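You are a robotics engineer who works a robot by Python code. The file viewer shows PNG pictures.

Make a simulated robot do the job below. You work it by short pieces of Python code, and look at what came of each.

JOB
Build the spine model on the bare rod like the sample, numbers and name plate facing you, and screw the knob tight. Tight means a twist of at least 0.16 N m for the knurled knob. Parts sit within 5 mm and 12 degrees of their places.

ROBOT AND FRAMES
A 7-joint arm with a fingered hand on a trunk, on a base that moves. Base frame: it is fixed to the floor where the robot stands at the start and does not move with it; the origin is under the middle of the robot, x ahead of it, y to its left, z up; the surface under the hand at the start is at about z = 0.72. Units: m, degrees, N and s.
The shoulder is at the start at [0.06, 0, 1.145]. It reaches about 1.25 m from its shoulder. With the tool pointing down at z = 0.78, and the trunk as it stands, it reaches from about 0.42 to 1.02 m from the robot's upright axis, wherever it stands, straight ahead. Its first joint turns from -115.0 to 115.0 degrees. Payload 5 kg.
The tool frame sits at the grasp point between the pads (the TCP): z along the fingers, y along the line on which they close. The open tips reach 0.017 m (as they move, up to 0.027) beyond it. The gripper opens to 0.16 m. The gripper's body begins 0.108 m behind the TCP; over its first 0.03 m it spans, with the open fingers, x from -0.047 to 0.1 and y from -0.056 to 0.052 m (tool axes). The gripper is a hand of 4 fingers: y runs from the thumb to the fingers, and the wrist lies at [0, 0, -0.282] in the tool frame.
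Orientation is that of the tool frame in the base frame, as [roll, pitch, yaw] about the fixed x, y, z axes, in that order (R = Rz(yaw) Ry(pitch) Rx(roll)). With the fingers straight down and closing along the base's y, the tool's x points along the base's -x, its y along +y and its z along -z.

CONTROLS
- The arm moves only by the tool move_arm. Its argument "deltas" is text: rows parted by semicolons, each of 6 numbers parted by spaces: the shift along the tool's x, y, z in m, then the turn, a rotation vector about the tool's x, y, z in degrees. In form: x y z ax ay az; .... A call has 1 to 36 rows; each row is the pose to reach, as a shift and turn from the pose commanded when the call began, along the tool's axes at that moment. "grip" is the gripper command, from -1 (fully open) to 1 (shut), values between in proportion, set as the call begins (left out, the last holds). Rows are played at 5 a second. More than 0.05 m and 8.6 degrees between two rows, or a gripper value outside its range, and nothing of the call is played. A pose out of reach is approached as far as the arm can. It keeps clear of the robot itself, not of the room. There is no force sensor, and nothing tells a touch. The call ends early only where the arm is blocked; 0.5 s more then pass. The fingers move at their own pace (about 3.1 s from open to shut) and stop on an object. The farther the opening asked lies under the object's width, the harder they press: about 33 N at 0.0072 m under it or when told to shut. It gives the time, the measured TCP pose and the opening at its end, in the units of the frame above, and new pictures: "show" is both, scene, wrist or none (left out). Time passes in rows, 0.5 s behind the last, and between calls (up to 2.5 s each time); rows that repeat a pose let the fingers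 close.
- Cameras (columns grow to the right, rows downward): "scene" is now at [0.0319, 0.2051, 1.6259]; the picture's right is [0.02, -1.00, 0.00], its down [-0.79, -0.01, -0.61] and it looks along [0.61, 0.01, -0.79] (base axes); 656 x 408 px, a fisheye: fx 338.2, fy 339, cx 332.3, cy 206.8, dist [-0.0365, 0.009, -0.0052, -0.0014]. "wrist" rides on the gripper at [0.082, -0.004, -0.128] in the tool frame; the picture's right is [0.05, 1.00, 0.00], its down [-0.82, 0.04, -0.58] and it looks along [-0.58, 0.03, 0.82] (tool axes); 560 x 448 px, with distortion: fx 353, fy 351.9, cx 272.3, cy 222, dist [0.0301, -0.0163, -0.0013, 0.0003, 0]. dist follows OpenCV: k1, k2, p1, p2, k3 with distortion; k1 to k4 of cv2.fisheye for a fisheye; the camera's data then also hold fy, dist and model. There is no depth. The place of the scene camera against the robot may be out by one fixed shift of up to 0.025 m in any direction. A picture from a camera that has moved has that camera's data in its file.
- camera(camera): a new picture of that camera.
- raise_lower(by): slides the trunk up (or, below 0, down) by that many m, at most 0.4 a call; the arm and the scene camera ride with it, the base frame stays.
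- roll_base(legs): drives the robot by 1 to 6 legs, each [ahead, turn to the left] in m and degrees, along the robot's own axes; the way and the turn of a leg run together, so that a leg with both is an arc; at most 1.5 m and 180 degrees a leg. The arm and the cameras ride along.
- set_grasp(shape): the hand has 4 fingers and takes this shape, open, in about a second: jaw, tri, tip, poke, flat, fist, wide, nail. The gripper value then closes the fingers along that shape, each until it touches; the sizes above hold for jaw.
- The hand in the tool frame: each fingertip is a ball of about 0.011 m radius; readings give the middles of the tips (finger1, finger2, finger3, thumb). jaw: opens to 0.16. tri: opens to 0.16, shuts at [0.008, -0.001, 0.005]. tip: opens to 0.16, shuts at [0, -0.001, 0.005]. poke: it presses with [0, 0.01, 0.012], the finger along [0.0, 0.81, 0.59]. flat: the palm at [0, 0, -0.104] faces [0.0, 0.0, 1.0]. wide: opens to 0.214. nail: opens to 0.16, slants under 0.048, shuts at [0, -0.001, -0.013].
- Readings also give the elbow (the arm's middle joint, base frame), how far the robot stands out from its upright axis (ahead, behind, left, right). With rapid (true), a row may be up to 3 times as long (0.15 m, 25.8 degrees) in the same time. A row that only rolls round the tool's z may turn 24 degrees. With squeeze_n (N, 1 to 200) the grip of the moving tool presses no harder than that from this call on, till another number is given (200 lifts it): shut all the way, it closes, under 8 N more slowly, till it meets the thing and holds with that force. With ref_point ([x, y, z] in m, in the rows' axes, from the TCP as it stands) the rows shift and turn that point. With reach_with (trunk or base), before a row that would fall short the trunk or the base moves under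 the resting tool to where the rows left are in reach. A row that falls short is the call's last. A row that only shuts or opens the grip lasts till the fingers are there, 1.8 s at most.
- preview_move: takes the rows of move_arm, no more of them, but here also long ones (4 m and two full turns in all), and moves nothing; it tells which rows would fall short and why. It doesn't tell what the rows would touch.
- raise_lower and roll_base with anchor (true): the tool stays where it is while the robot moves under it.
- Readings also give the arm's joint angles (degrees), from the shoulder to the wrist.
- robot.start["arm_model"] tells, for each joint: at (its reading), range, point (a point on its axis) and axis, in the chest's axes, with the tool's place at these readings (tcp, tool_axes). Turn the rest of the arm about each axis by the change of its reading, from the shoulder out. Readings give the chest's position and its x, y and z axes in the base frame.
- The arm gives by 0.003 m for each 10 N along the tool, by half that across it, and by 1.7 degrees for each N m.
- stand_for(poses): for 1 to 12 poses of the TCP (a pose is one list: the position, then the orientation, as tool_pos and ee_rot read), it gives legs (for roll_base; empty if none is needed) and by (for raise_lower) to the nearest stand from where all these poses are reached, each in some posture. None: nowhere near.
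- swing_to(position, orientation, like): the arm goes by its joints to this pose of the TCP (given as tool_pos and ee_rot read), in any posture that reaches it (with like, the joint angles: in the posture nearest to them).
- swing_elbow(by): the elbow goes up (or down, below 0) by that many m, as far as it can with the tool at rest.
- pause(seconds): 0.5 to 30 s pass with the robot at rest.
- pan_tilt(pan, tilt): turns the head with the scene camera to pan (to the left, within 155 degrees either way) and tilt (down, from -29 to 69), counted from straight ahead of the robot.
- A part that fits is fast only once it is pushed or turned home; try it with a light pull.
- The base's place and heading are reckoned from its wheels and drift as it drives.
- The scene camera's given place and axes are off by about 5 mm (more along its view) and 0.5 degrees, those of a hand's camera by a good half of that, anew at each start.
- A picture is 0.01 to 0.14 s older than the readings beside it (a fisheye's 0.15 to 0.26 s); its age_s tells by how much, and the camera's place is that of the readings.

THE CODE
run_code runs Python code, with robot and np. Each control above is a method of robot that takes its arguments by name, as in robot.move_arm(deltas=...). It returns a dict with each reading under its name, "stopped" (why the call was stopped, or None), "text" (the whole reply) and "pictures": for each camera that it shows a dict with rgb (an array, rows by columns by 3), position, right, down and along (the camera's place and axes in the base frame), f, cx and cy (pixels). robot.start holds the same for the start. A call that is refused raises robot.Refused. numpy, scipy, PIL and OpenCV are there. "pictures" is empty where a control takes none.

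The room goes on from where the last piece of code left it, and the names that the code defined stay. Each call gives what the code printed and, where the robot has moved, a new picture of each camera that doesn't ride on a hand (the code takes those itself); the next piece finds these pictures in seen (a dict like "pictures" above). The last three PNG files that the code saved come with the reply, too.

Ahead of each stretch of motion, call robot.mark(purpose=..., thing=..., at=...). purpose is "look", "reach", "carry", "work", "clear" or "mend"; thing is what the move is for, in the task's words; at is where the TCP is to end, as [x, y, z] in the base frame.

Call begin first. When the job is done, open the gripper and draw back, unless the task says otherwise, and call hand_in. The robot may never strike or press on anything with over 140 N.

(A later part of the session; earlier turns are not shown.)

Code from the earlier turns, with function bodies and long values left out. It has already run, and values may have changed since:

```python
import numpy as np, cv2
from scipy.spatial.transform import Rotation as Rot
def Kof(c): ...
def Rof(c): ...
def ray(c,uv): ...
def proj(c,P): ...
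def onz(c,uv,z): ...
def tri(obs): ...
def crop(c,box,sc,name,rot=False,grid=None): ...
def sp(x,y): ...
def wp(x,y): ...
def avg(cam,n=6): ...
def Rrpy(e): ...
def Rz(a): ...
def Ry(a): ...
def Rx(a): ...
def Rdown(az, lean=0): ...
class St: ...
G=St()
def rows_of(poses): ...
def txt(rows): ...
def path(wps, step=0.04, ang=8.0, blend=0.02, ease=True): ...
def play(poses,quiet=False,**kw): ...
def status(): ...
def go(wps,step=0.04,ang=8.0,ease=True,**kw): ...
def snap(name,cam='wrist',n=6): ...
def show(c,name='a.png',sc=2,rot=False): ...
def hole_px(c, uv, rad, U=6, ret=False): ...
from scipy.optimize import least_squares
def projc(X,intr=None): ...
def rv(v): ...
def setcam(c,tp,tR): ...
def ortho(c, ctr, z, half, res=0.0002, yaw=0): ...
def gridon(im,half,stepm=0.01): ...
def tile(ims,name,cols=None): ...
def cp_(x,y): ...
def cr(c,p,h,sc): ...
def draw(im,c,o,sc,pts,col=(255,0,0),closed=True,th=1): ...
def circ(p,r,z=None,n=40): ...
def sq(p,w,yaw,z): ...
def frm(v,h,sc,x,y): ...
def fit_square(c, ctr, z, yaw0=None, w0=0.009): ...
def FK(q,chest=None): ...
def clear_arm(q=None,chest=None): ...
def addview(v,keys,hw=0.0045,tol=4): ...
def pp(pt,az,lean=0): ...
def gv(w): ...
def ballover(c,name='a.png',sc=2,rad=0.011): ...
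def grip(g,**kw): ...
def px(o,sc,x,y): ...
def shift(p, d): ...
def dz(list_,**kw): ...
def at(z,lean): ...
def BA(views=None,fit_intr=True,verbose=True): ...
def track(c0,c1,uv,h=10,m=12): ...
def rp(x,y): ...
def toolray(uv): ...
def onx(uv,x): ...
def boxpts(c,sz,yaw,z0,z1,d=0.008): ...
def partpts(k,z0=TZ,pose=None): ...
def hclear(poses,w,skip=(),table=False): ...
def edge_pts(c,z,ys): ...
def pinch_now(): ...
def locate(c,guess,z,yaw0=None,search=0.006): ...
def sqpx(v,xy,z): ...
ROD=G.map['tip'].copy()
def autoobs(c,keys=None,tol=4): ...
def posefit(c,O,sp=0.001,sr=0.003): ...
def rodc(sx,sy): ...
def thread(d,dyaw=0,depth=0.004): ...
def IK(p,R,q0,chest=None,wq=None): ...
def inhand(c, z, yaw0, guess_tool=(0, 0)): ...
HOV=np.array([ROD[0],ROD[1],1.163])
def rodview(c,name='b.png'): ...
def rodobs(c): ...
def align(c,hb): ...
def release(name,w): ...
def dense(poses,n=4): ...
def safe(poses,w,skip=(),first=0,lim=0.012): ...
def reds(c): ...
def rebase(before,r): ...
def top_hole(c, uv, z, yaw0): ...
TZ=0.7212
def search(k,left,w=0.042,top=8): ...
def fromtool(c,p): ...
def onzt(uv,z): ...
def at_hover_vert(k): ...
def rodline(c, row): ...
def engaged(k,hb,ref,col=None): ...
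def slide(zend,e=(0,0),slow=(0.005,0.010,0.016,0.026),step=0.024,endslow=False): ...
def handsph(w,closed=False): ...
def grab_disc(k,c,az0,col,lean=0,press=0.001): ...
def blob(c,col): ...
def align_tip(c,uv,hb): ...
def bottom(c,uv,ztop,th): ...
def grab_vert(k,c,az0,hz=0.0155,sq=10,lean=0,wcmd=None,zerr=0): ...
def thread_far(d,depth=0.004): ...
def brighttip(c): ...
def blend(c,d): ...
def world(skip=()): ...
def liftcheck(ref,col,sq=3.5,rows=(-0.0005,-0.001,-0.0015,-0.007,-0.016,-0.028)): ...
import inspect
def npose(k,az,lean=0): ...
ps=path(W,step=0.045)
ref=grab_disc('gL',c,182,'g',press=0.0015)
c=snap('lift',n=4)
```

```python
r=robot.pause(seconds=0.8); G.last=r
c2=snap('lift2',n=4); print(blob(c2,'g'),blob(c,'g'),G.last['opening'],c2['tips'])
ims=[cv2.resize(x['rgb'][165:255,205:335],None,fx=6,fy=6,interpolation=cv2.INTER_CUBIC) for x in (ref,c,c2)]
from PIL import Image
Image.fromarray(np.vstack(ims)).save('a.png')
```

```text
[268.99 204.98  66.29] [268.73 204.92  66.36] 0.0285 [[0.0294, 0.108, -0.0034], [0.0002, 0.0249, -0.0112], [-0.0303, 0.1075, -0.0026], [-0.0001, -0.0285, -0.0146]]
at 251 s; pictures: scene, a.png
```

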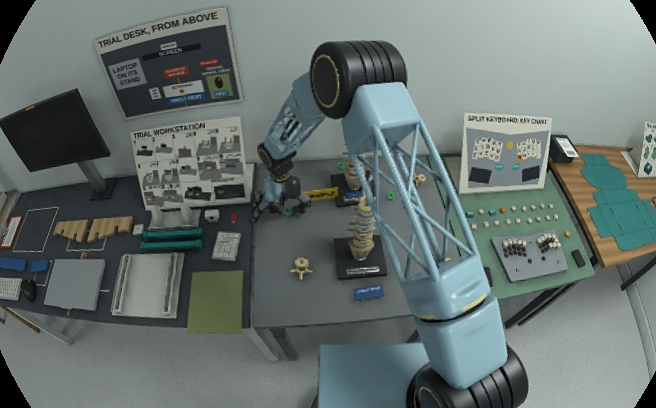

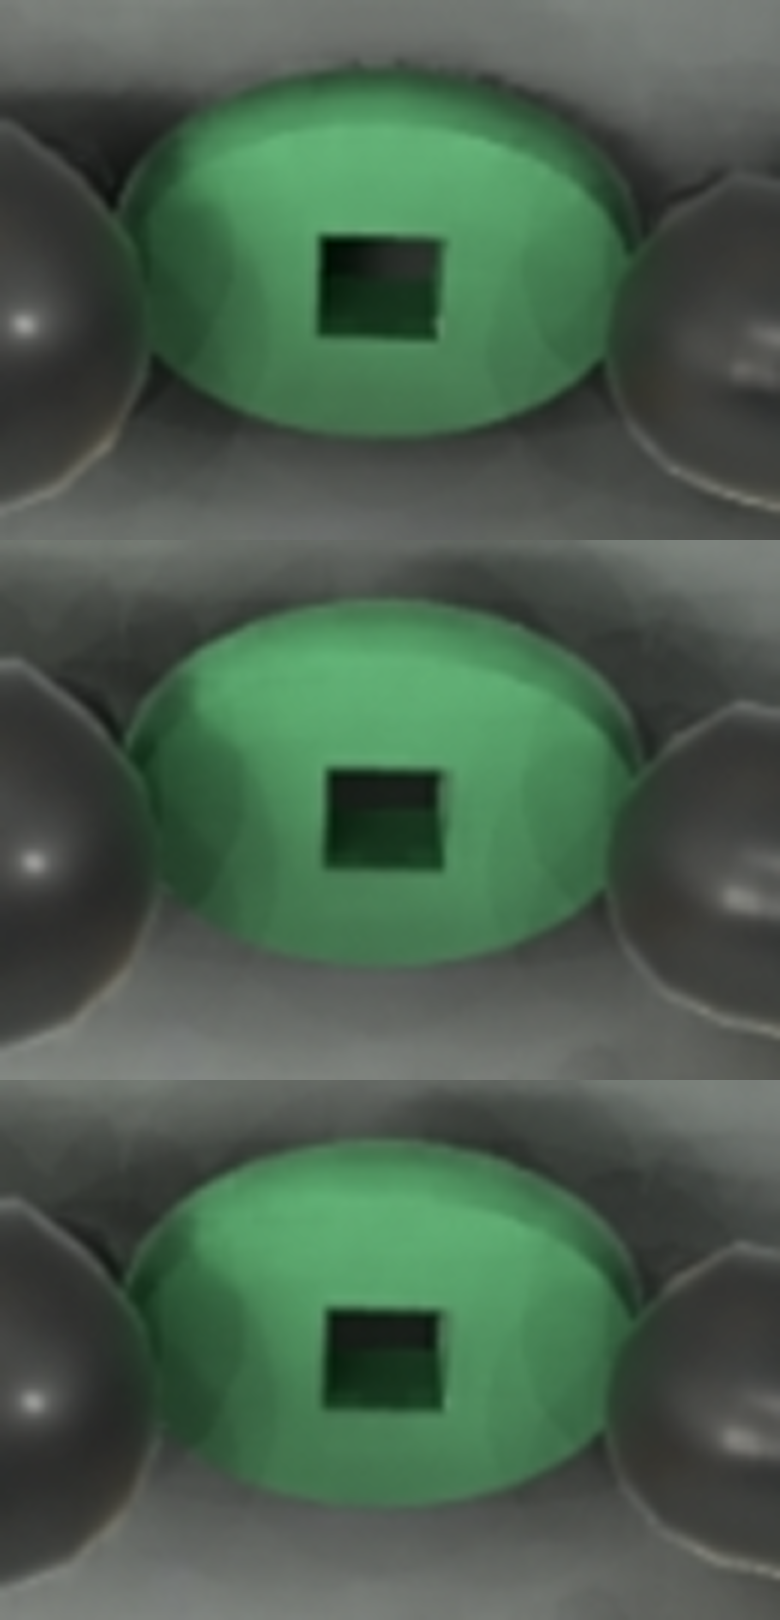

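```python
print(HOV, G.dy)
R=Rdown(186.4-0.5,0); hv=np.array([0.5995,0.2455,1.163])
W=[(G.p+[0,0,0.08],G.R),(np.array([0.69,0.42,1.10]),Rdown(185)),(np.array([0.63,0.32,1.168]),R),(hv,R)]
ps=safe(path(W,step=0.04),0.03,('gL',),first=1)
play(ps,squeeze_n=3)
G.left.discard('gL')
c=snap('gL_hov'); print(blob(c,'g'),G.last['opening']); show(c,'a.png'); o=rodview(c)
```

```text
[0.5978 0.2436 1.163 ] 0.27254658049957925
clear [(0.024, 'sign'), (0.036, 'T11'), (0.043, 'boardL')] rows 17
t 254.8 tcp [0.6, 0.2464, 1.1627] err mm [ 0.5  0.9 -0.3] deg [ 0.1   0.01 -0.1 ] open 0.0284 q [-0.1, 2.7, 16.1, 118.0, -0.8, 59.4, -79.2] elb [0.1975, 0.1253, 1.6417] chest [0.0749, 0.1139, 1.1456]
[268.01 204.97  64.63] 0.0284
pred corners [[318. 253.]
 [535. 262.]]
at 255 s; pictures: scene, a.png, b.png
```

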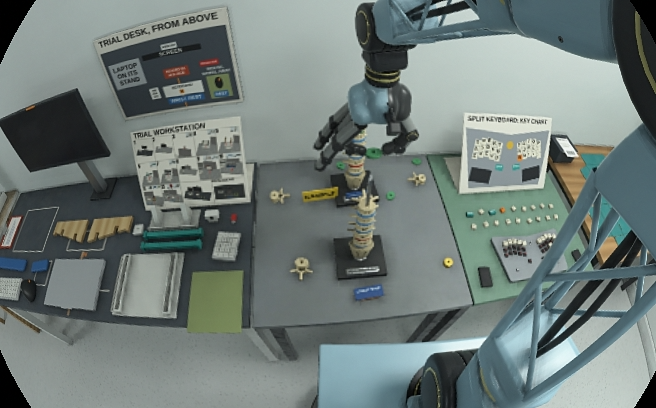

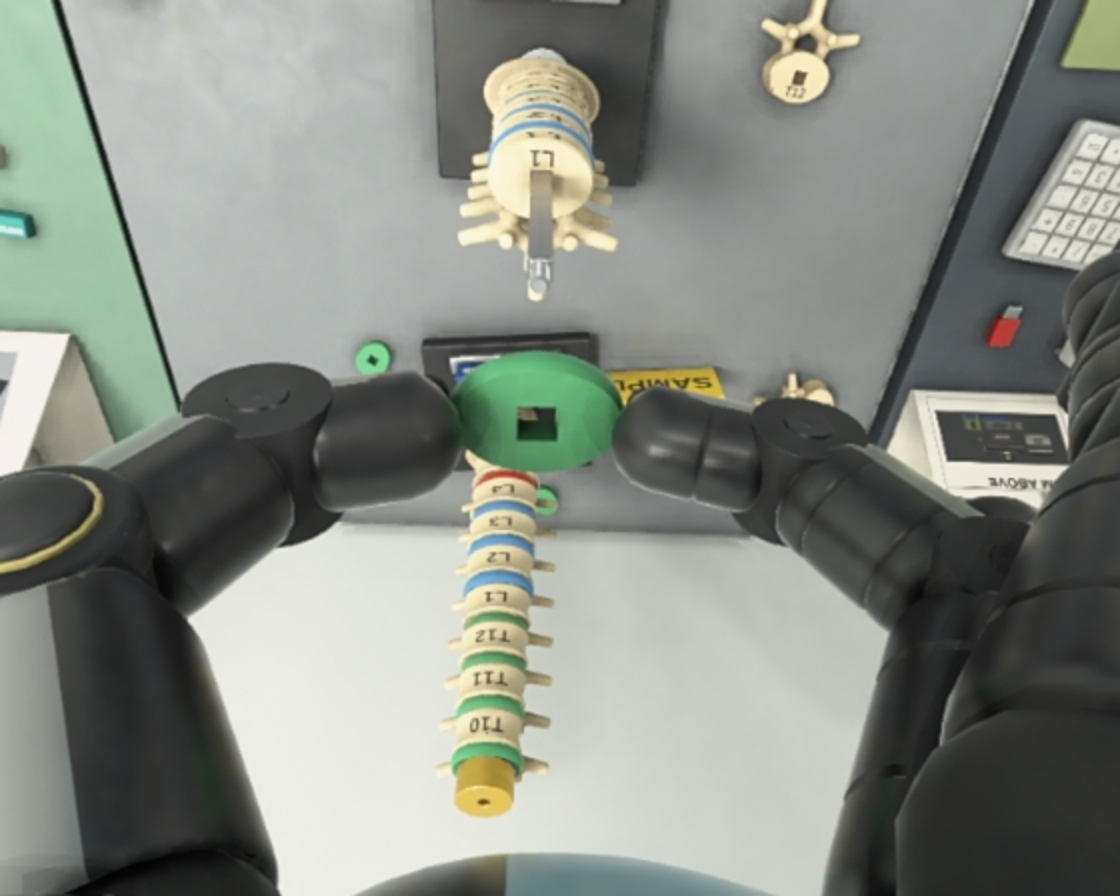

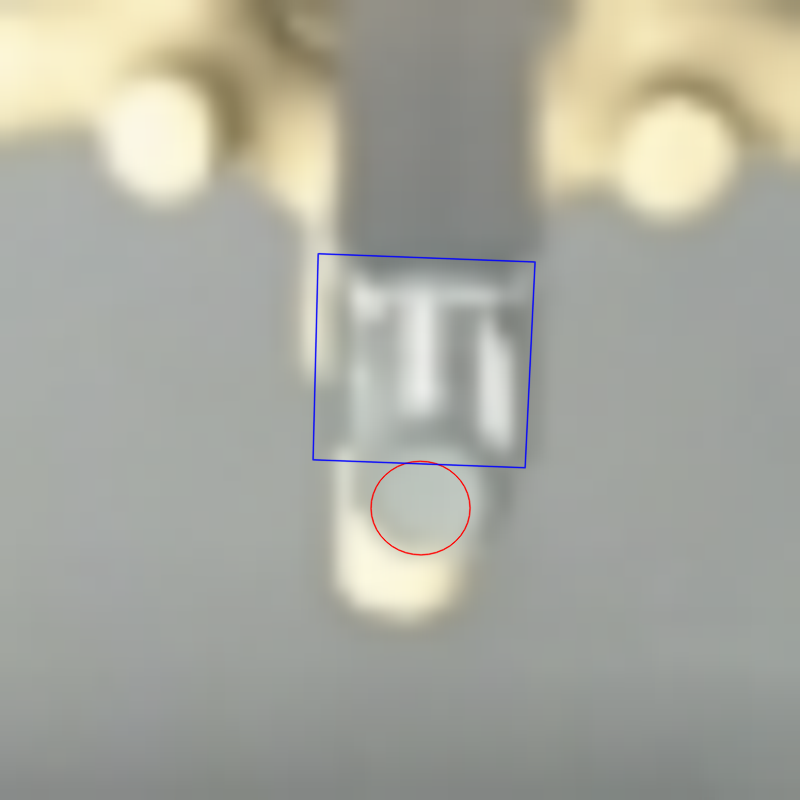

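```python
print(hole_px(c2,(269,211),10))
uvh=np.array([205+(385+.5)/6-.5,165+(1360-1080+.5)/6-.5]); print(uvh)
hb=bottom(c,uvh,-0.0075,0.0083)
uv=(np.array([424,501])+.5)/16-.5+o
d=align_tip(c,uv,hb); G.ref=c; G.hb=hb
```

```text
[268.217  211.3253]
[268.75 211.25]
hole bottom in tool [ 0.001  -0.0013  0.0008]
pose err mm [-0.21 -0.11  1.14] deg [-0.07 -0.   -0.02] {'gM': 0.1, 'T12': 0.1, 'sknob': 0.1, 'tip': 0.1}
to tip [-0.0006 -0.0004 -0.0609]
at 255 s; pictures: none, as the robot has not moved
```

```python
d=blend(c,d); print(d)
thread(d,depth=0.006)
c=snap('gL_eng',n=4); print(blob(c,'g'),blob(G.ref,'g'),G.last['opening']); crop(c,(190,120,350,260),6,'a.png')
```

```text
[-0.0005 -0.0006 -0.0609]
t 256.3 tcp [0.6002, 0.2468, 1.0979] err mm [1.2 1.9 1.8] deg [ 0.1   0.01 -0.1 ] open 0.0292 q [-0.7, 6.8, 16.2, 122.7, -2.4, 50.8, -77.4] elb [0.2336, 0.1264, 1.6375] chest [0.0745, 0.1138, 1.1457]
[267.69 203.78  55.84] [268.01 204.97  64.63] 0.0292
at 256 s; pictures: scene, a.png
```

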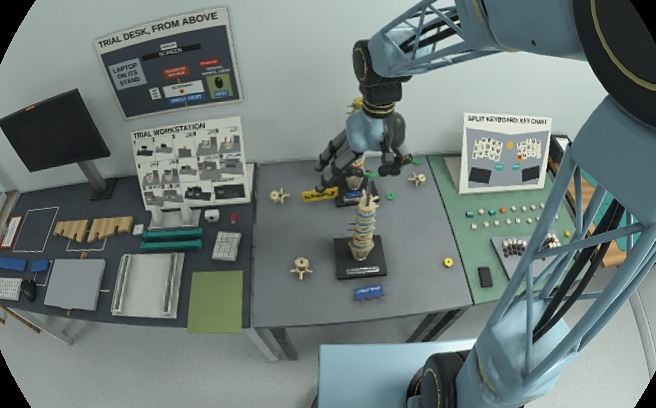

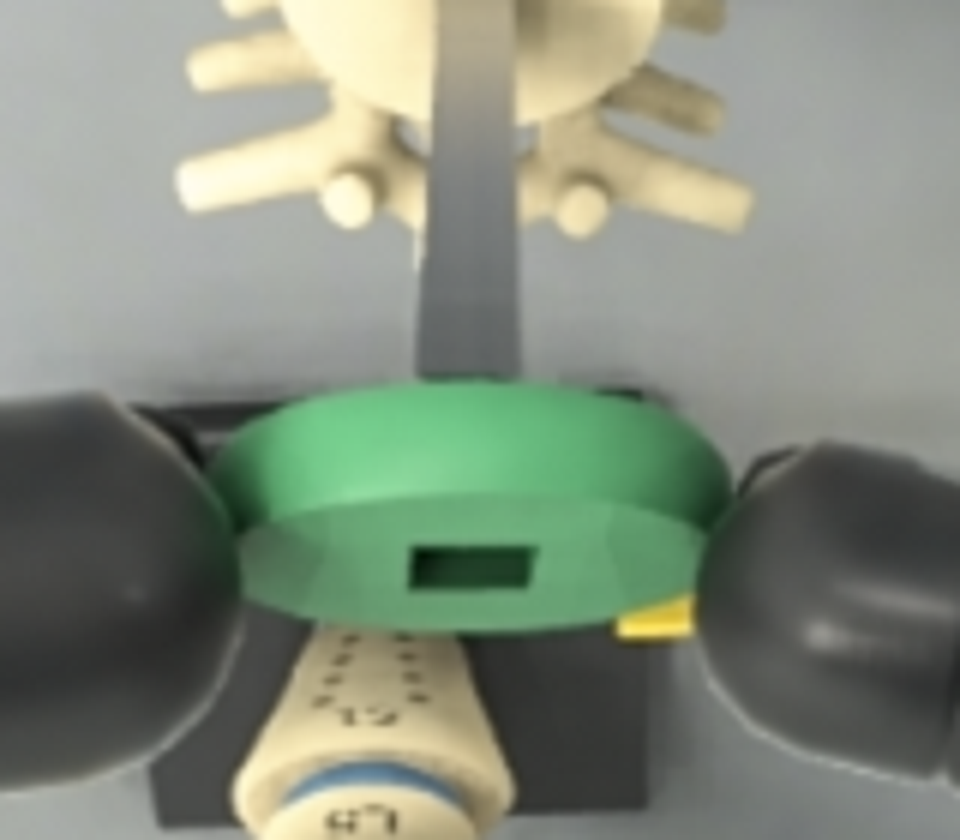

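```python
c=snap('gL_eng',n=8); show(c,'b.png')
O=autoobs(c); posefit(c,O,sp=np.array([0.002,0.002,0.001]))
tipt=c['eR'].T@(ROD-c['ep']); print('tip in tool',tipt, 'tips',c['tips'])
print([rodline(c,r) for r in (120,128,136,150,165)])
im,o=cr(c,ROD,50,9); draw(im,c,o,9,circ(ROD,0.00175)); draw(im,c,o,9,sq(ROD,0.008,6.4,ROD[2]-0.0137),(0,0,255)); tile([im],'a.png')
```

```text
pose err mm [-0.08  0.47  0.04] deg [0.02 0.   0.  ] {'T12': 0.0}
tip in tool [ 0.0013 -0.0017 -0.0063] tips [[0.0302, 0.1096, -0.004], [-0.0002, 0.0238, -0.0123], [-0.0295, 0.109, -0.0032], [-0.0006, -0.0297, -0.0141]]
[np.float64(-0.000566484075259429), np.float64(-0.00029855781578586233), np.float64(-0.00033888270771310756), np.float64(-0.00036628315215373646), np.float64(-0.00033720314530884943)]
at 256 s; pictures: b.png, a.png
```

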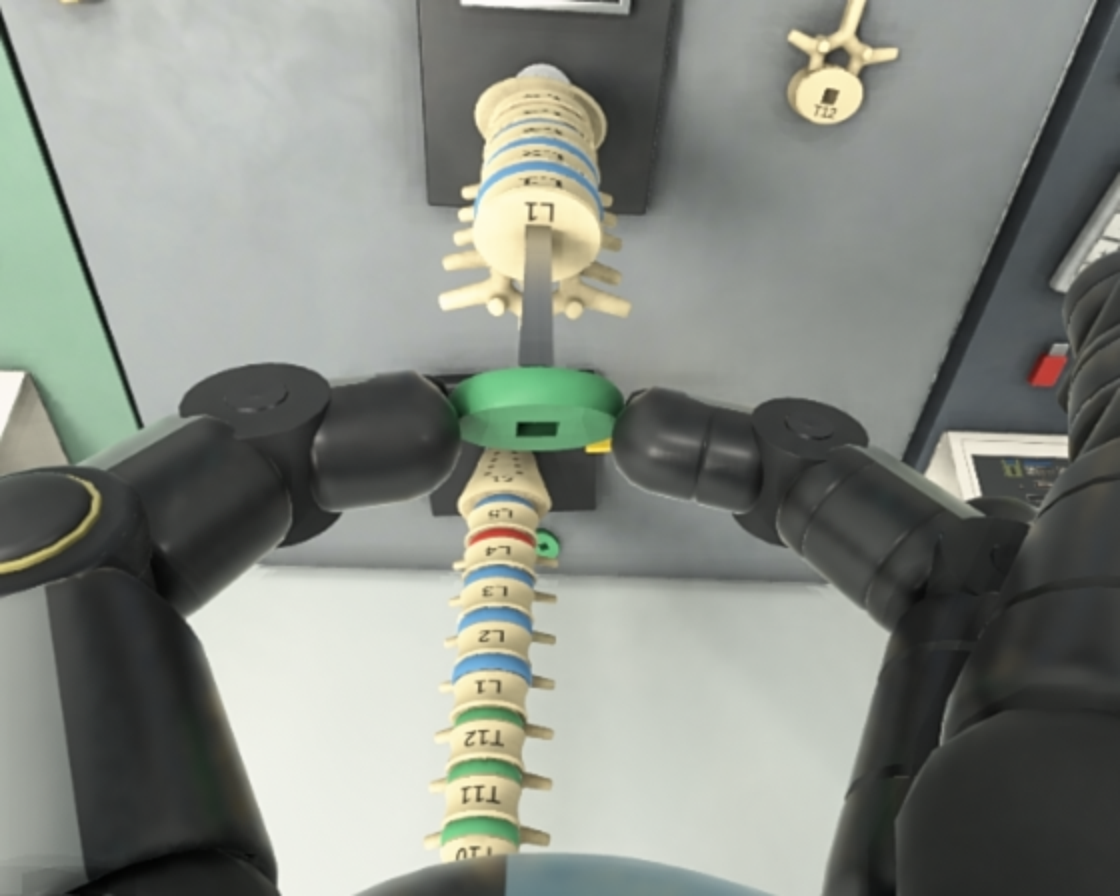

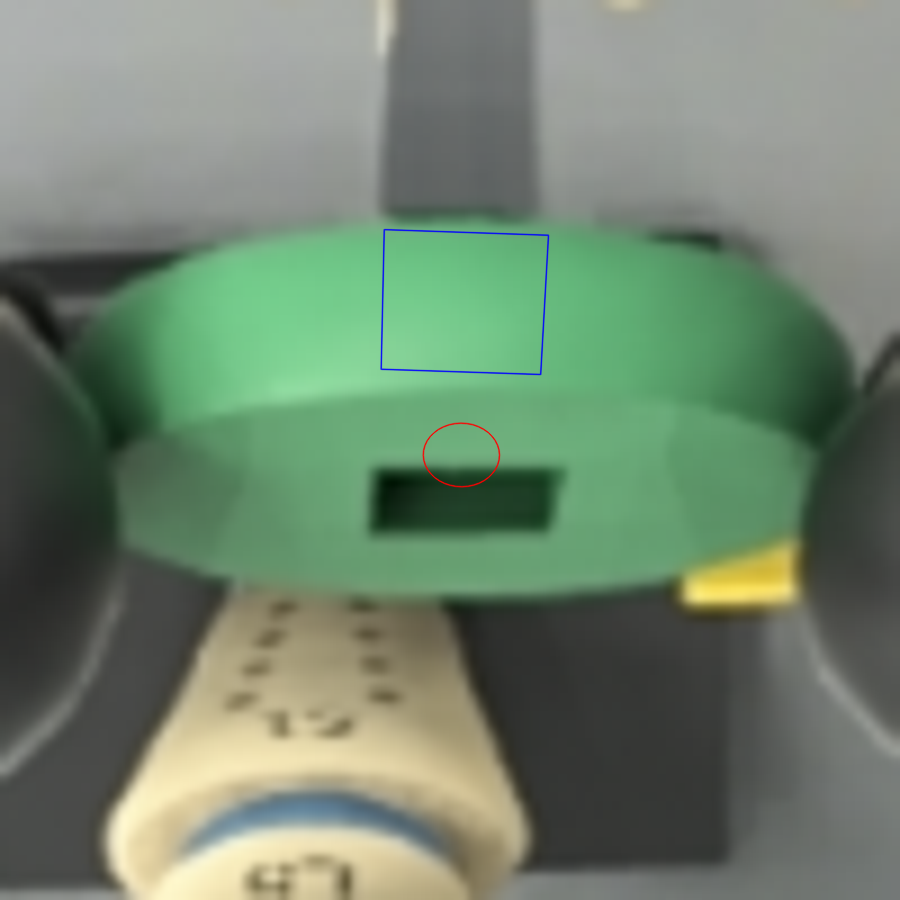

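```python
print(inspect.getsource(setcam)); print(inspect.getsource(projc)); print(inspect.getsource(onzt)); print(G.tm,G.Rm)
def zoom(c,box,s):
    x0,y0,x1,y1=box; return cv2.resize(c['rgb'][y0:y1,x0:x1],None,fx=s,fy=s,interpolation=cv2.INTER_CUBIC)
a=zoom(G.pics['gL_h'],(215,120,325,205),8); b=zoom(G.pics['gL_pre'],(215,165,325,250),8)
Image.fromarray(np.vstack([a,b])).save('a.png')
for k in ('gL_h','gL_pre','gL_held','lift2'):
    cc=G.pics[k]; setcam(cc,cc['cp'],cc['cR']); u=hole_px(cc,proj(cc,G.map['T11'])[0],9); print(k,cc['cp'],cc['tp'],u,proj(cc,G.map['T11']),locate(cc,G.map['T11'],0.7425,187))
```

```text
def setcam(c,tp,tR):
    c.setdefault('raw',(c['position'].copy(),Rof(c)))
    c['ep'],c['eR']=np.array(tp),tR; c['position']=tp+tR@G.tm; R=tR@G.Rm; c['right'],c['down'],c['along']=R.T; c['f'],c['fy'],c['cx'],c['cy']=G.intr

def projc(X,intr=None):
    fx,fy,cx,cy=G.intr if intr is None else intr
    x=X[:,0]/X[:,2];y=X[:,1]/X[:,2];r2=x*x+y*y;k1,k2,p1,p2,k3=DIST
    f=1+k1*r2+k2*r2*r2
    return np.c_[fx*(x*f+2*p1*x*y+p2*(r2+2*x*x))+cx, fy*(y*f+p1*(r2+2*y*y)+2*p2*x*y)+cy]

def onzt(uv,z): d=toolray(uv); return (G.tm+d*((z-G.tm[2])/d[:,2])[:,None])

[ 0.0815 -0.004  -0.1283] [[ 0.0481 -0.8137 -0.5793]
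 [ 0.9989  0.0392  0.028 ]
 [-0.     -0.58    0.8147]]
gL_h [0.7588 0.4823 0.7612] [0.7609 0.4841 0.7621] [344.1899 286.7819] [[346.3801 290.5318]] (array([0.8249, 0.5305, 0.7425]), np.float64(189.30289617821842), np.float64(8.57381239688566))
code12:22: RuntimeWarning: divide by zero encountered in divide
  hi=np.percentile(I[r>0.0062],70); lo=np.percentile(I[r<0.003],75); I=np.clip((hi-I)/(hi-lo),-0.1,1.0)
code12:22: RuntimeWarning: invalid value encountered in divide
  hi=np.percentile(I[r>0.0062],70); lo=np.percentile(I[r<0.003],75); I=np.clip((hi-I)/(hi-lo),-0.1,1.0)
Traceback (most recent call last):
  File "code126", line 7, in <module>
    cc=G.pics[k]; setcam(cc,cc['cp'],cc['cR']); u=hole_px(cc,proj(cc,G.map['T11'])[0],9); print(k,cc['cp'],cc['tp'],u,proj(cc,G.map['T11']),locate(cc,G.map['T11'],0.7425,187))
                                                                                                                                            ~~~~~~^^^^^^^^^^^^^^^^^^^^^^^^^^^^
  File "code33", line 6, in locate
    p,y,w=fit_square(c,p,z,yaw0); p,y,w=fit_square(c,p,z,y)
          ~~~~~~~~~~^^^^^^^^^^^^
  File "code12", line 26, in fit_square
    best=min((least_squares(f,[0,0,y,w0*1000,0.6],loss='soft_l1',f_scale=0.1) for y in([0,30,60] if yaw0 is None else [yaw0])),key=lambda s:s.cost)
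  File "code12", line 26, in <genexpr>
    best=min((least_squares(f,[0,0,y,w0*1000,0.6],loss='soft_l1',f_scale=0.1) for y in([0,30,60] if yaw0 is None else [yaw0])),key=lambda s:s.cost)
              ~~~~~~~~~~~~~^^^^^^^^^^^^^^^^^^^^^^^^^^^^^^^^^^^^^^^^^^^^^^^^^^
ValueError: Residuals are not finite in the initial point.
at 256 s; pictures: a.png
```

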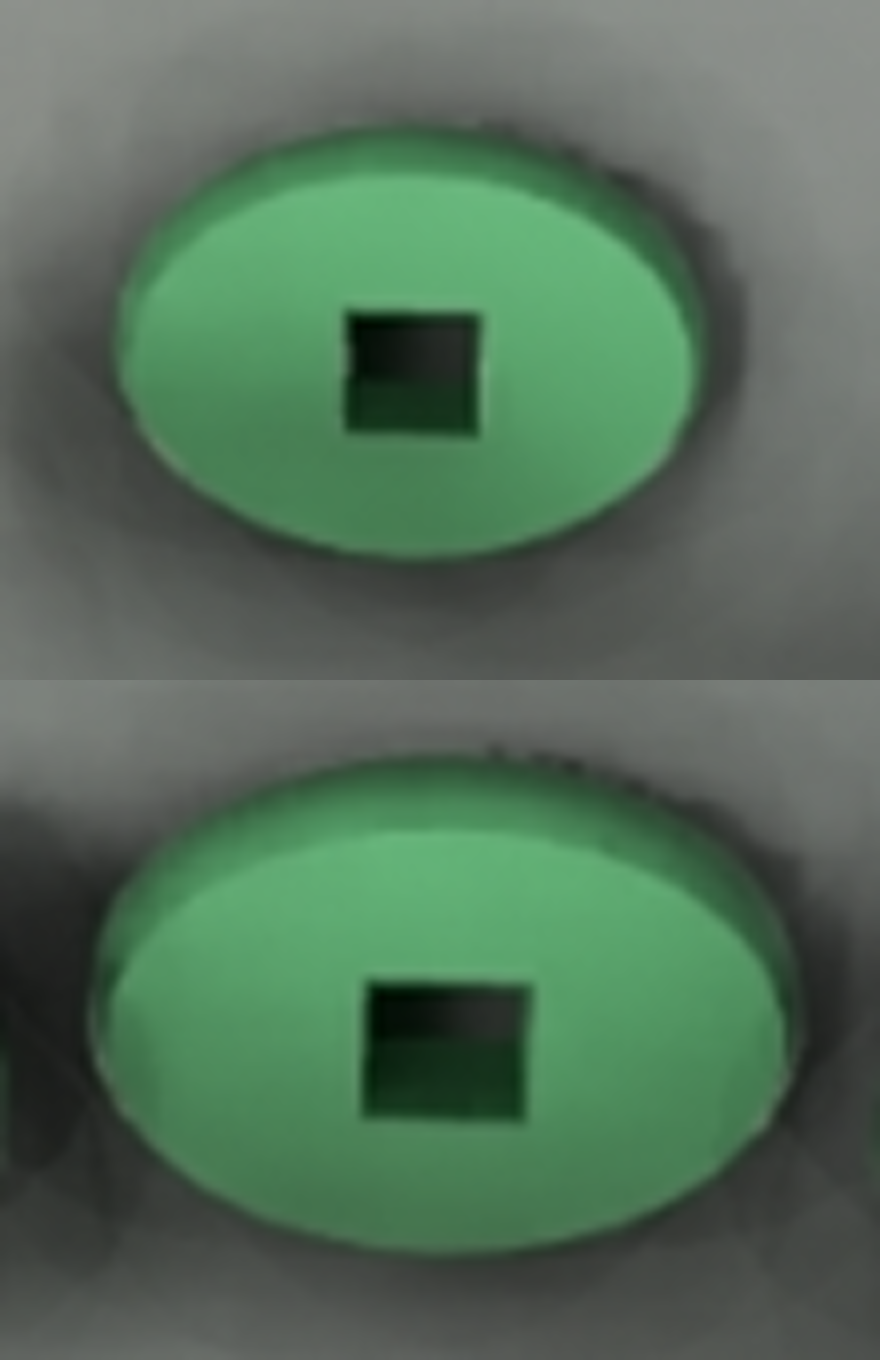

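```python
def tproj(X): return projc((np.atleast_2d(X)-G.tm)@G.Rm)
def un(p,o,s): return (np.array(p,float)+.5)/s-.5+o
# disc size from the hover picture (true camera 3 mm higher)
cc=G.pics['gL_h']; setcam(cc,cc['cp']+[0,0,0.003],cc['cR'])
pts=onz(cc,un([[413,174],[413,556],[130,362],[696,372],[346,311],[483,314],[480,437],[344,432]],(215,120),8),TZ+0.0083)
print('b',np.linalg.norm(pts[0]-pts[1])/2,'a',np.linalg.norm(pts[2]-pts[3])/2,'hole',[np.linalg.norm(pts[4+i]-pts[4+(i+1)%4]).round(5) for i in range(4)])
GA,GB,GT,HW=0.0182,0.0139,0.0083,0.00885
def discfit(hole,vs,x0=(0,0,-0.003,0,0,0),HW=HW):
    # hole: 4 top corners (front-left, front-right, back-right, back-left in the picture); vs: rows of front-bottom, front-top, back-top edge
    th=np.linspace(0,2*np.pi,180)
    def model(x):
        R=Rot.from_rotvec(np.radians(x[3:6])).as_matrix(); T=lambda q: tproj(x[:3]+np.array(q)@R.T)
        h=HW/2; H=T([[h,-h,0],[h,h,0],[-h,h,0],[-h,-h,0]])
        top=T(np.c_[GB*np.cos(th),GA*np.sin(th),0*th]); bot=T(np.c_[GB*np.cos(th),GA*np.sin(th),0*th+GT])
        return H,np.array([bot[:,1].min(),top[:,1].min(),top[:,1].max()]),R
    def res(x):
        H,v,R=model(x); return np.r_[(H-hole).ravel(),v-vs,x[3]/3]
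    s=least_squares(res,np.array(x0,float),x_scale=[.001]*3+[1]*3); R=model(s.x)[2]
    print('top',(s.x[:3]*1000).round(1),'rot',s.x[3:].round(1),'bottom',((s.x[:3]+R[:,2]*GT)*1000).round(1),'res',s.fun.round(1)); return s.x[:3],R
lv=discfit(un([[327,229],[446,231],[443,332],[323,329]],(205,165),6),un([[0,59],[0,114],[0,427]],(205,165),6)[:,1])
tl=discfit(un([[410,546],[538,546],[530,589],[409,589]],(190,120),6),un([[0,381],[0,492],[0,632]],(190,120),6)[:,1],x0=(0,0,-0.003,0,30,0))
```

```text
b 0.01338098819367758 a 0.01796033349344842 hole [np.float64(0.00859), np.float64(0.00865), np.float64(0.00877), np.float64(0.00849)]
top [-5.1 -1.1  1.6] rot [ 0.1  0.2 -1. ] bottom [-5.1 -1.1  9.9] res [-0.3 -0.1  0.2  0.  -0.1 -0.2  0.2 -0.2  0.   0.2  0.3  0. ]
top [-4.4 -1.3 -1.8] rot [ 1.1 34.9 -0.7] bottom [ 0.4 -1.5  5. ] res [ 0.  -0.2 -0.3  0.2 -0.   0.3  0.3 -0.1 -0.2  0.2 -0.1  0.4]
at 256 s; pictures: none, as the robot has not moved
```

```python
GA,GB,GT=0.018,0.0134,0.008
lv=discfit(un([[327,229],[446,231],[443,332],[323,329]],(205,165),6),un([[0,59],[0,114],[0,427]],(205,165),6)[:,1],HW=0.00863)
tl=discfit(un([[410,546],[538,546],[530,589],[409,589]],(190,120),6),un([[0,381],[0,492],[0,632]],(190,120),6)[:,1],x0=(0,0,-0.003,0,30,0),HW=0.00863)
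pre=discfit(un([[365,981],[533,985],[526,1122],[362,1115]],(215,165-85),8),un([[0,752],[0,829],[0,1254]],(215,165-85),8)[:,1],HW=0.00863)
cc=G.pics['gL_pre']; print('pre: cmd z',cc['cp'][2],'read',cc['tp'][2],'implied TCP z',TZ+0.008+pre[0][2])
for k in ('gL_pre','gL_held','lift2'):
    cc=G.pics[k]; setcam(cc,cc['cp'],cc['cR']); print(k,proj(cc,G.map['T11'])*2)
ballover(G.pics['gL_pre'])
```

```text
top [-2.2 -1.2 -2.7] rot [ 0.1  0.1 -1. ] bottom [-2.2 -1.2  5.3] res [-0.4 -0.2  0.3 -0.1 -0.  -0.2  0.1 -0.1  0.1  0.3  0.2  0. ]
top [-1.7 -1.4 -5.8] rot [ 1.1 34.7 -0.7] bottom [ 2.9 -1.6  0.8] res [-0.  -0.3 -0.2  0.1  0.   0.3  0.2 -0.1 -0.1  0.2 -0.1  0.4]
top [-0.3 -0.6 -5.4] rot [-0.1  0.5 -0.8] bottom [-0.2 -0.5  2.6] res [ 0.  -0.1  0.   0.1 -0.1 -0.   0.1  0.2 -0.  -0.1 -0.1 -0. ]
pre: cmd z 0.7197 read 0.7214 implied TCP z 0.7238207322168131
gL_pre [[717.3256 709.3238]]
gL_held [[717.3256 709.3238]]
lift2 [[703.7393 650.2136]]
at 256 s; pictures: a.png
```

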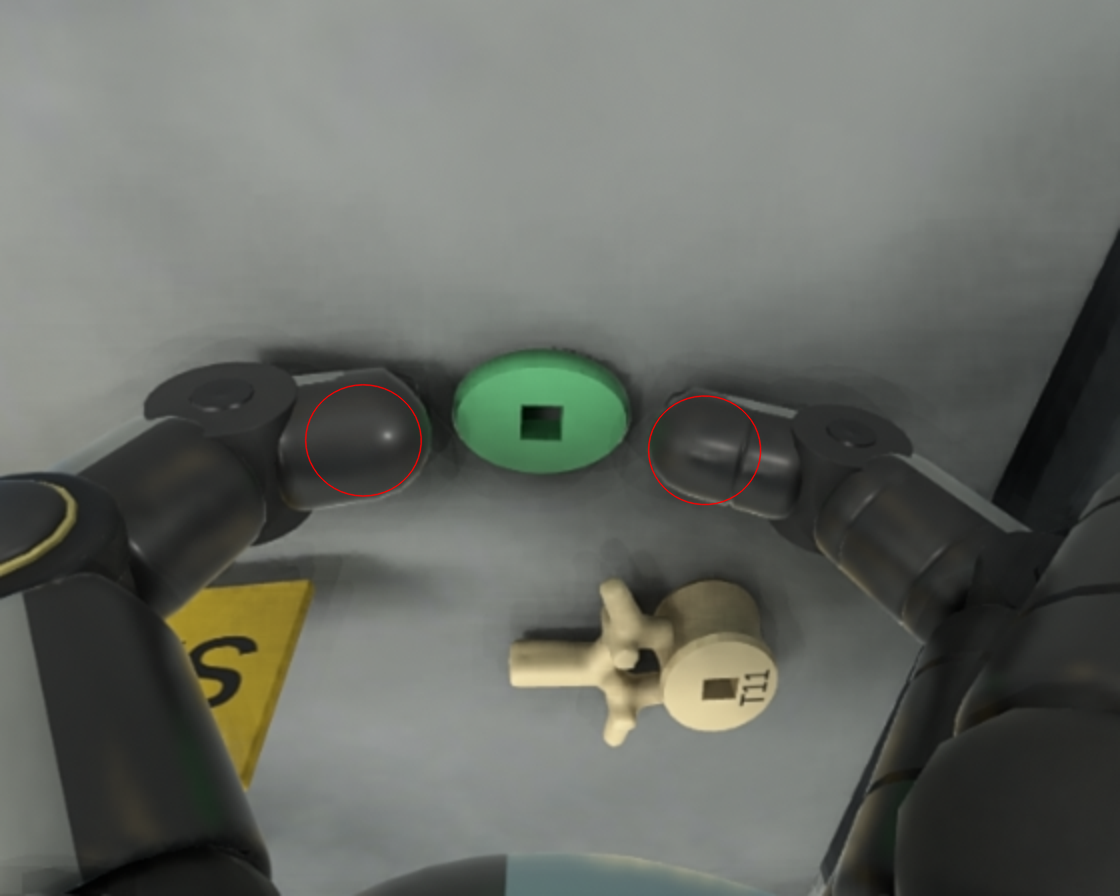

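```python
robot.mark(purpose='mend',thing='green disc',at=(G.p+G.R[:,0]*0.003).round(4).tolist())
ex=G.R[:,0].copy()
play([(G.p+ex*0.0015+[0,0,0.0004],G.R),(G.p+ex*0.003+[0,0,0.0004],G.R)])
c=snap('gL_eng2',n=4); print(blob(c,'g'),G.last['opening']); crop(c,(190,120,350,260),6,'a.png')
```

```text
t 257.1 tcp [0.5983, 0.2439, 1.097] err mm [ 2.3 -0.7  0.5] deg [ 0.1   0.01 -0.1 ] open 0.0289 q [-0.6, 6.5, 16.1, 123.1, -2.3, 50.7, -77.6] elb [0.2327, 0.1286, 1.6386] chest [0.0749, 0.1139, 1.1456]
[268.44 203.7   60.84] 0.0289
at 257 s; pictures: scene, a.png
```

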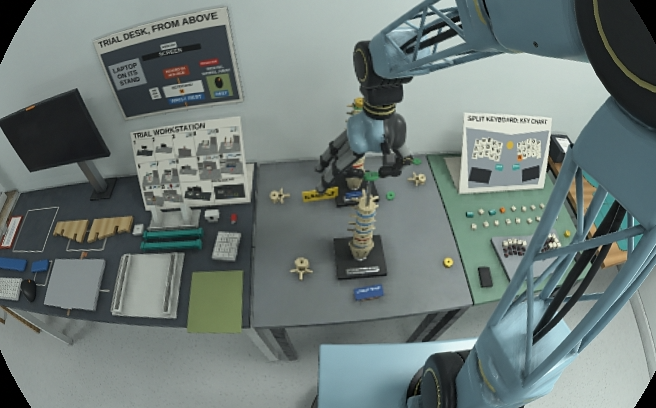

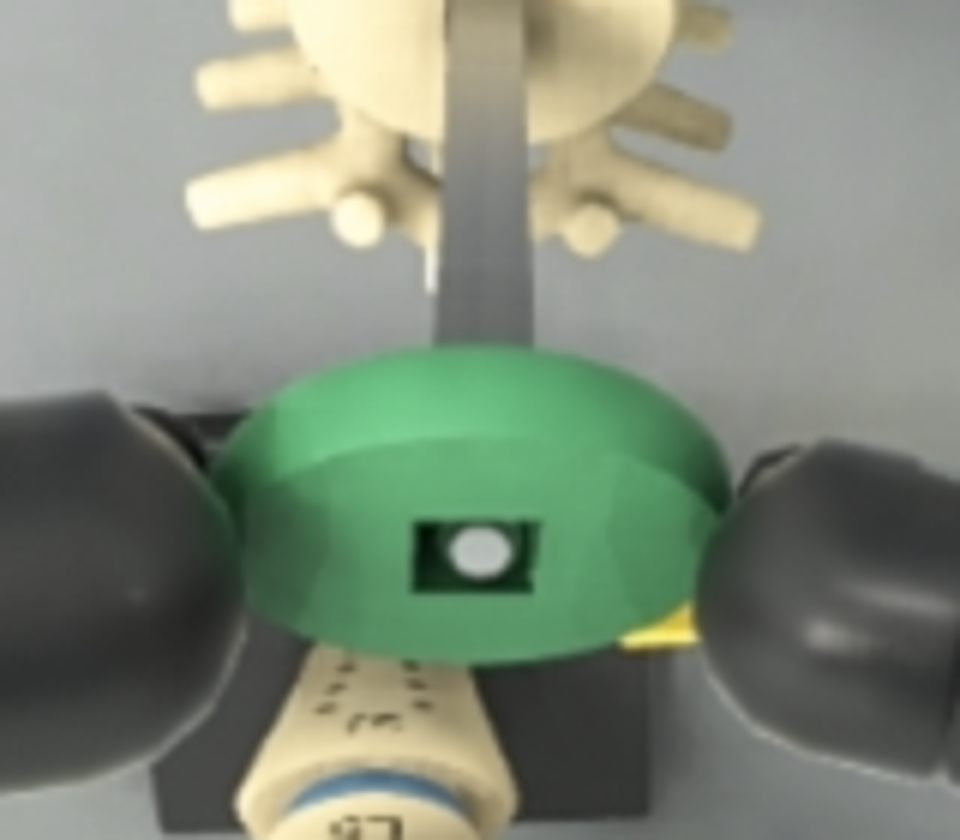

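```python
robot.mark(purpose='carry',thing='green disc',at=[0.596,0.245,1.01])
play([(G.p+ex*0.0008+[0,0,-z],G.R) for z in (0.002,0.005,0.008,0.011)])
c=snap('gL_eng3',n=4); print(blob(c,'g'),G.last['opening']); crop(c,(190,120,350,260),6,'a.png')
```

```text
t 258.1 tcp [0.5971, 0.2447, 1.0859] err mm [1.9 0.1 0.4] deg [ 0.09  0.11 -0.1 ] open 0.0289 q [-0.8, 7.1, 16.1, 123.9, -2.6, 49.4, -77.2] elb [0.2383, 0.1247, 1.6388] chest [0.0748, 0.1139, 1.1457]
[268.2  206.91  65.3 ] 0.0289
at 258 s; pictures: scene, a.png
```

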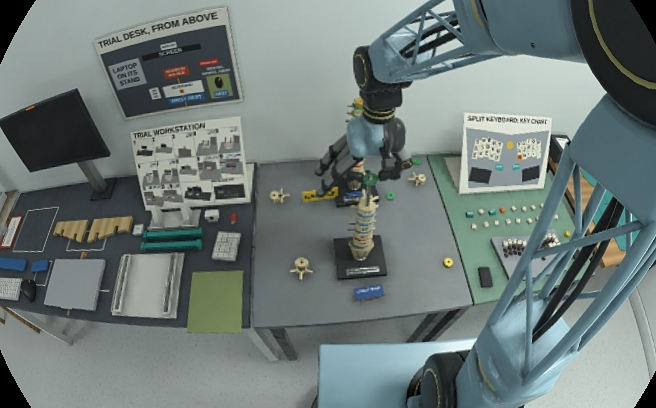

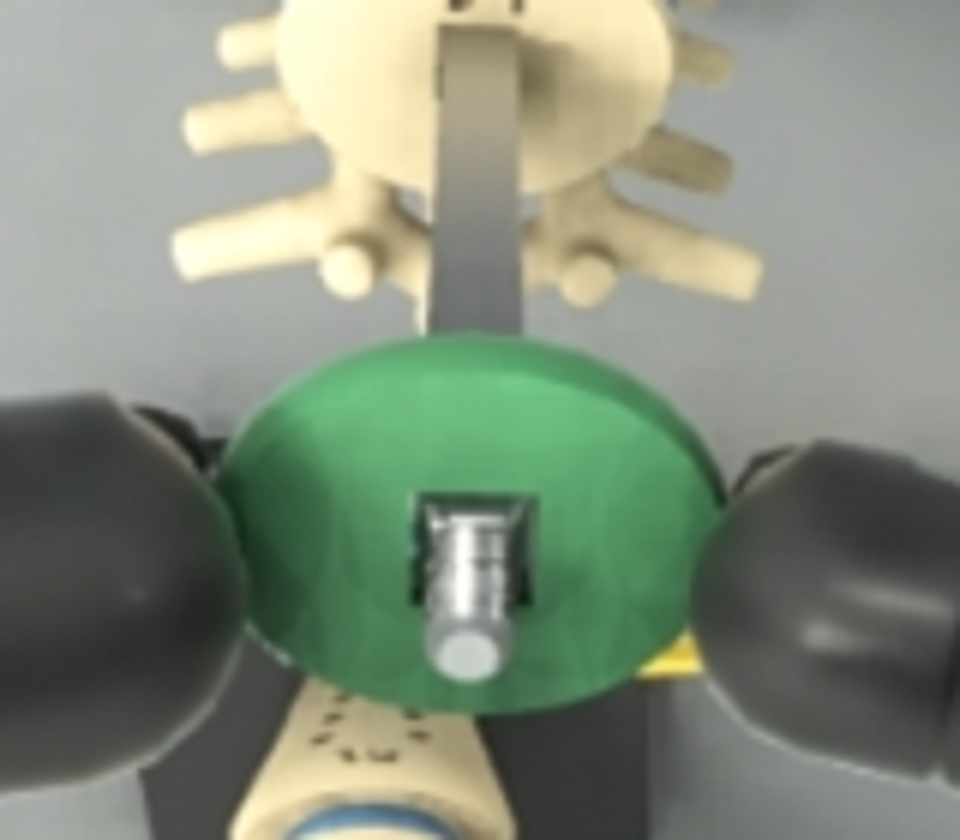

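```python
slide(1.007,(-ex[:2]*0.0008+[0.0003,0.0003]),slow=(0.004,0.010,0.02),step=0.02)
c=snap('gL_dn',n=3); print(blob(c,'g'),G.last['opening']); crop(c,(170,120,370,300),5,'a.png')
robot.mark(purpose='clear',thing='green disc',at=G.p.round(4).tolist())
grip(gv(0.052),squeeze_n=10)
c=snap('gL_rel',n=3); show(c,'b.png')
```

```text
t 259.9 tcp [0.5982, 0.2447, 1.0057] err mm [ 1.9 -0.2 -1.3] deg [ 0.09  0.11 -0.1 ] open 0.0278 q [-1.9, 14.0, 15.4, 127.7, -5.9, 39.0, -74.3] elb [0.2983, 0.1298, 1.6196] chest [0.0751, 0.1139, 1.1456]
[268.97 204.19  62.73] 0.0278
t 261.6 open 0.0514 [0.0009, 0.0354, -0.0092] [0.0002, -0.0384, -0.0106] None
at 262 s; pictures: scene, a.png, b.png
```

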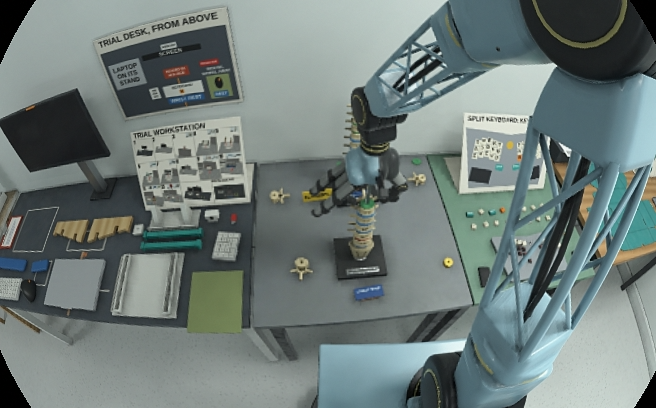

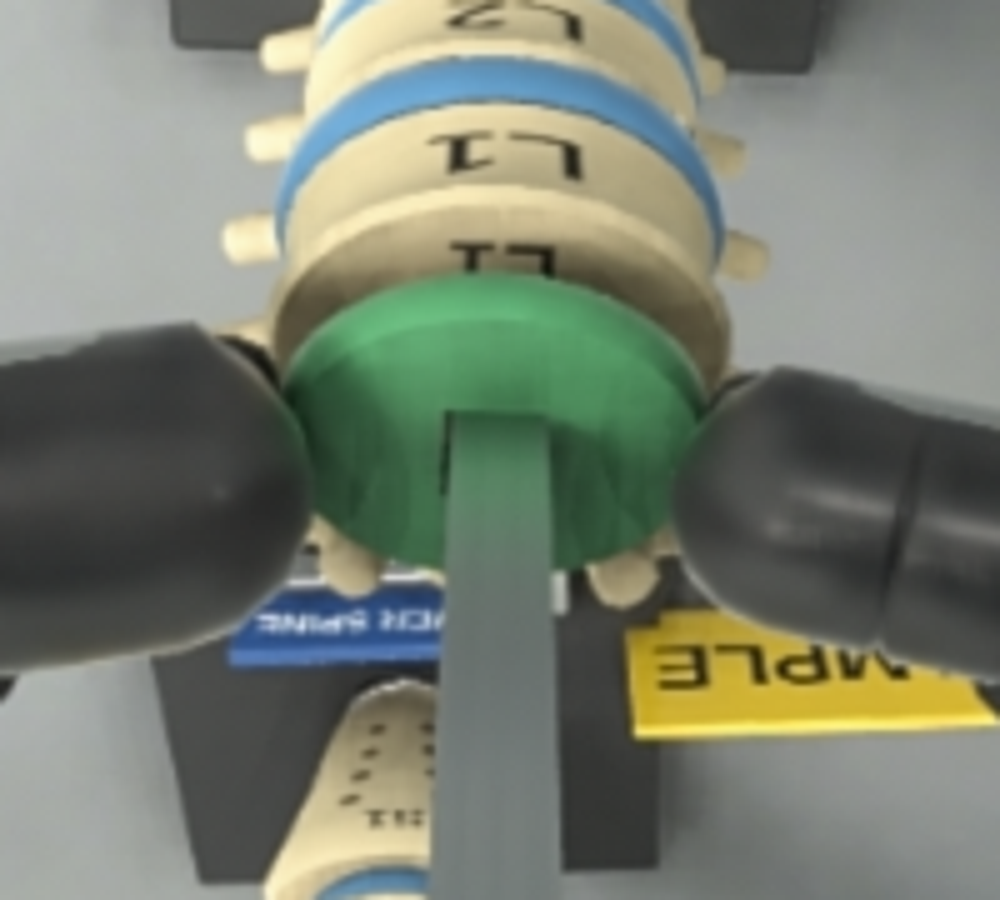

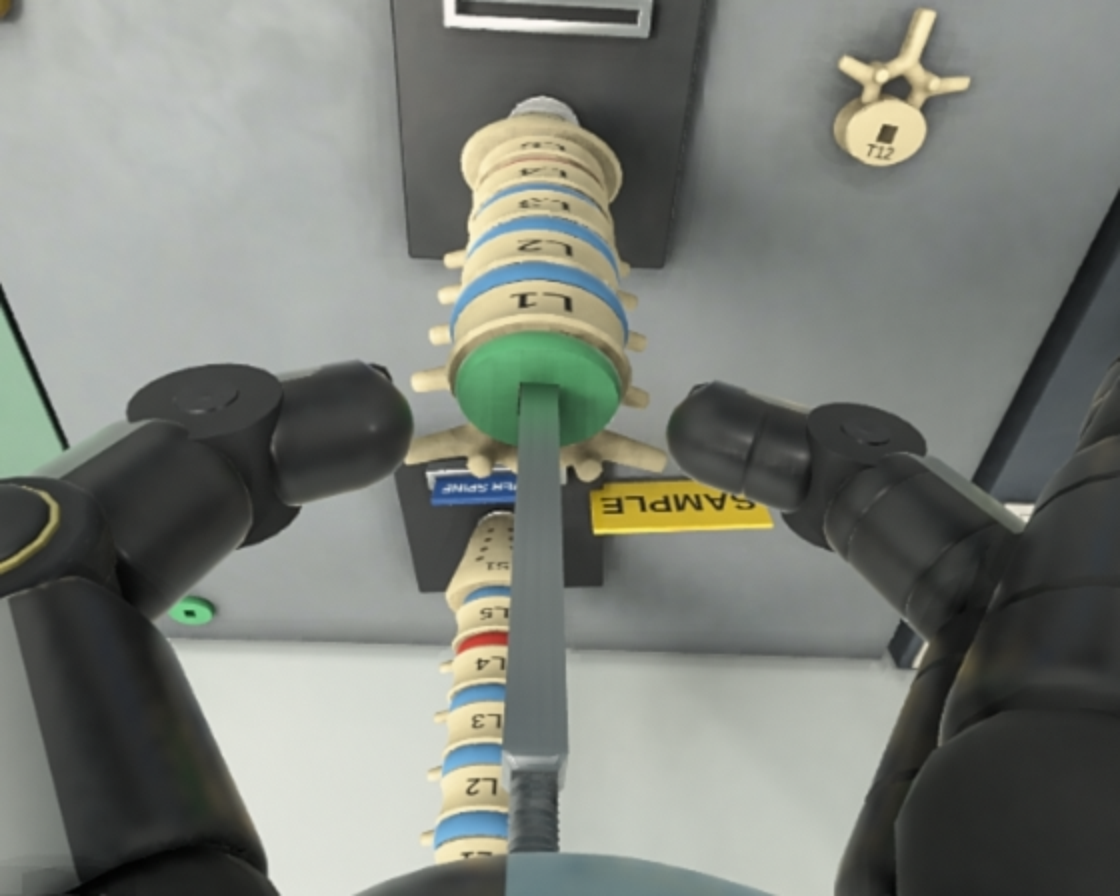

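```python
G.stack=1.003
t=G.map['T12']; tp,R=pp([t[0],t[1],TZ+0.0145],182,0)
robot.mark(purpose='reach',thing='vertebra T12',at=tp.round(4).tolist())
G.nail=False
W=[(G.p+[0,0,0.145],G.R),(np.array([0.58,0.40,1.12]),R),(tp+[0,0.005,0.16],R),(tp+[0,0,0.045],R)]
ps=path(W,step=0.045)
d=dense(ps); print(hclear(d[12:],0.06,('T12',)),hclear(d[12:],0.11,('T12',)),len(ps),hclear([(tp,R)],0.06,('T12',),True) if False else '')
print(hclear([(tp,R)],0.06,('T12',)))
print(robot.preview_move(deltas=txt(rows_of(ps)))['text'][:100])
```

```text
[(0.024, 'rod'), (0.059, 'base'), (0.063, 'stack')] [(0.019, 'rod'), (0.04, 'base'), (0.053, 'stack')] 16 
[(0.038, 'base'), (0.069, 'stack'), (0.092, 'rod')]
every row is in reach
fingertips at the last pose, as now bent (base frame): [[0.538, 0.54, 0.798],
at 262 s; pictures: scene
```

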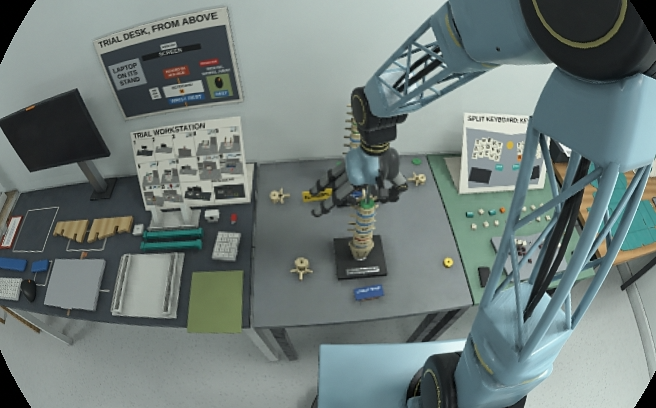

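```python
r=robot.set_grasp(shape='tip'); G.last=r
play(ps,grip=gv(0.058))
c=snap('T12_h'); ballover(c); print(locate(c,G.map['T12'],G.map['T12'][2],182),G.map['T12'],c['tips'])
```

```text
t 266.1 tcp [0.5719, 0.4198, 0.7855] err mm [ 1.6  1.3 -0.2] deg [-0.1 -0.   0.2] open 0.0581 q [-26.0, 41.2, 10.6, 122.6, -22.8, 18.1, -36.3] elb [0.4564, 0.279, 1.4936] chest [0.0749, 0.1142, 1.1457]
(array([0.5712, 0.4193, 0.7435]), np.float64(179.56566080478933), np.float64(8.679146367662941)) [0.5703 0.4185 0.7435] [[0.0296, 0.1218, -0.0126], [0.001, 0.039, 0.0064], [-0.0302, 0.124, -0.0152], [-0.0003, -0.0422, 0.004]]
at 266 s; pictures: scene, a.png
```

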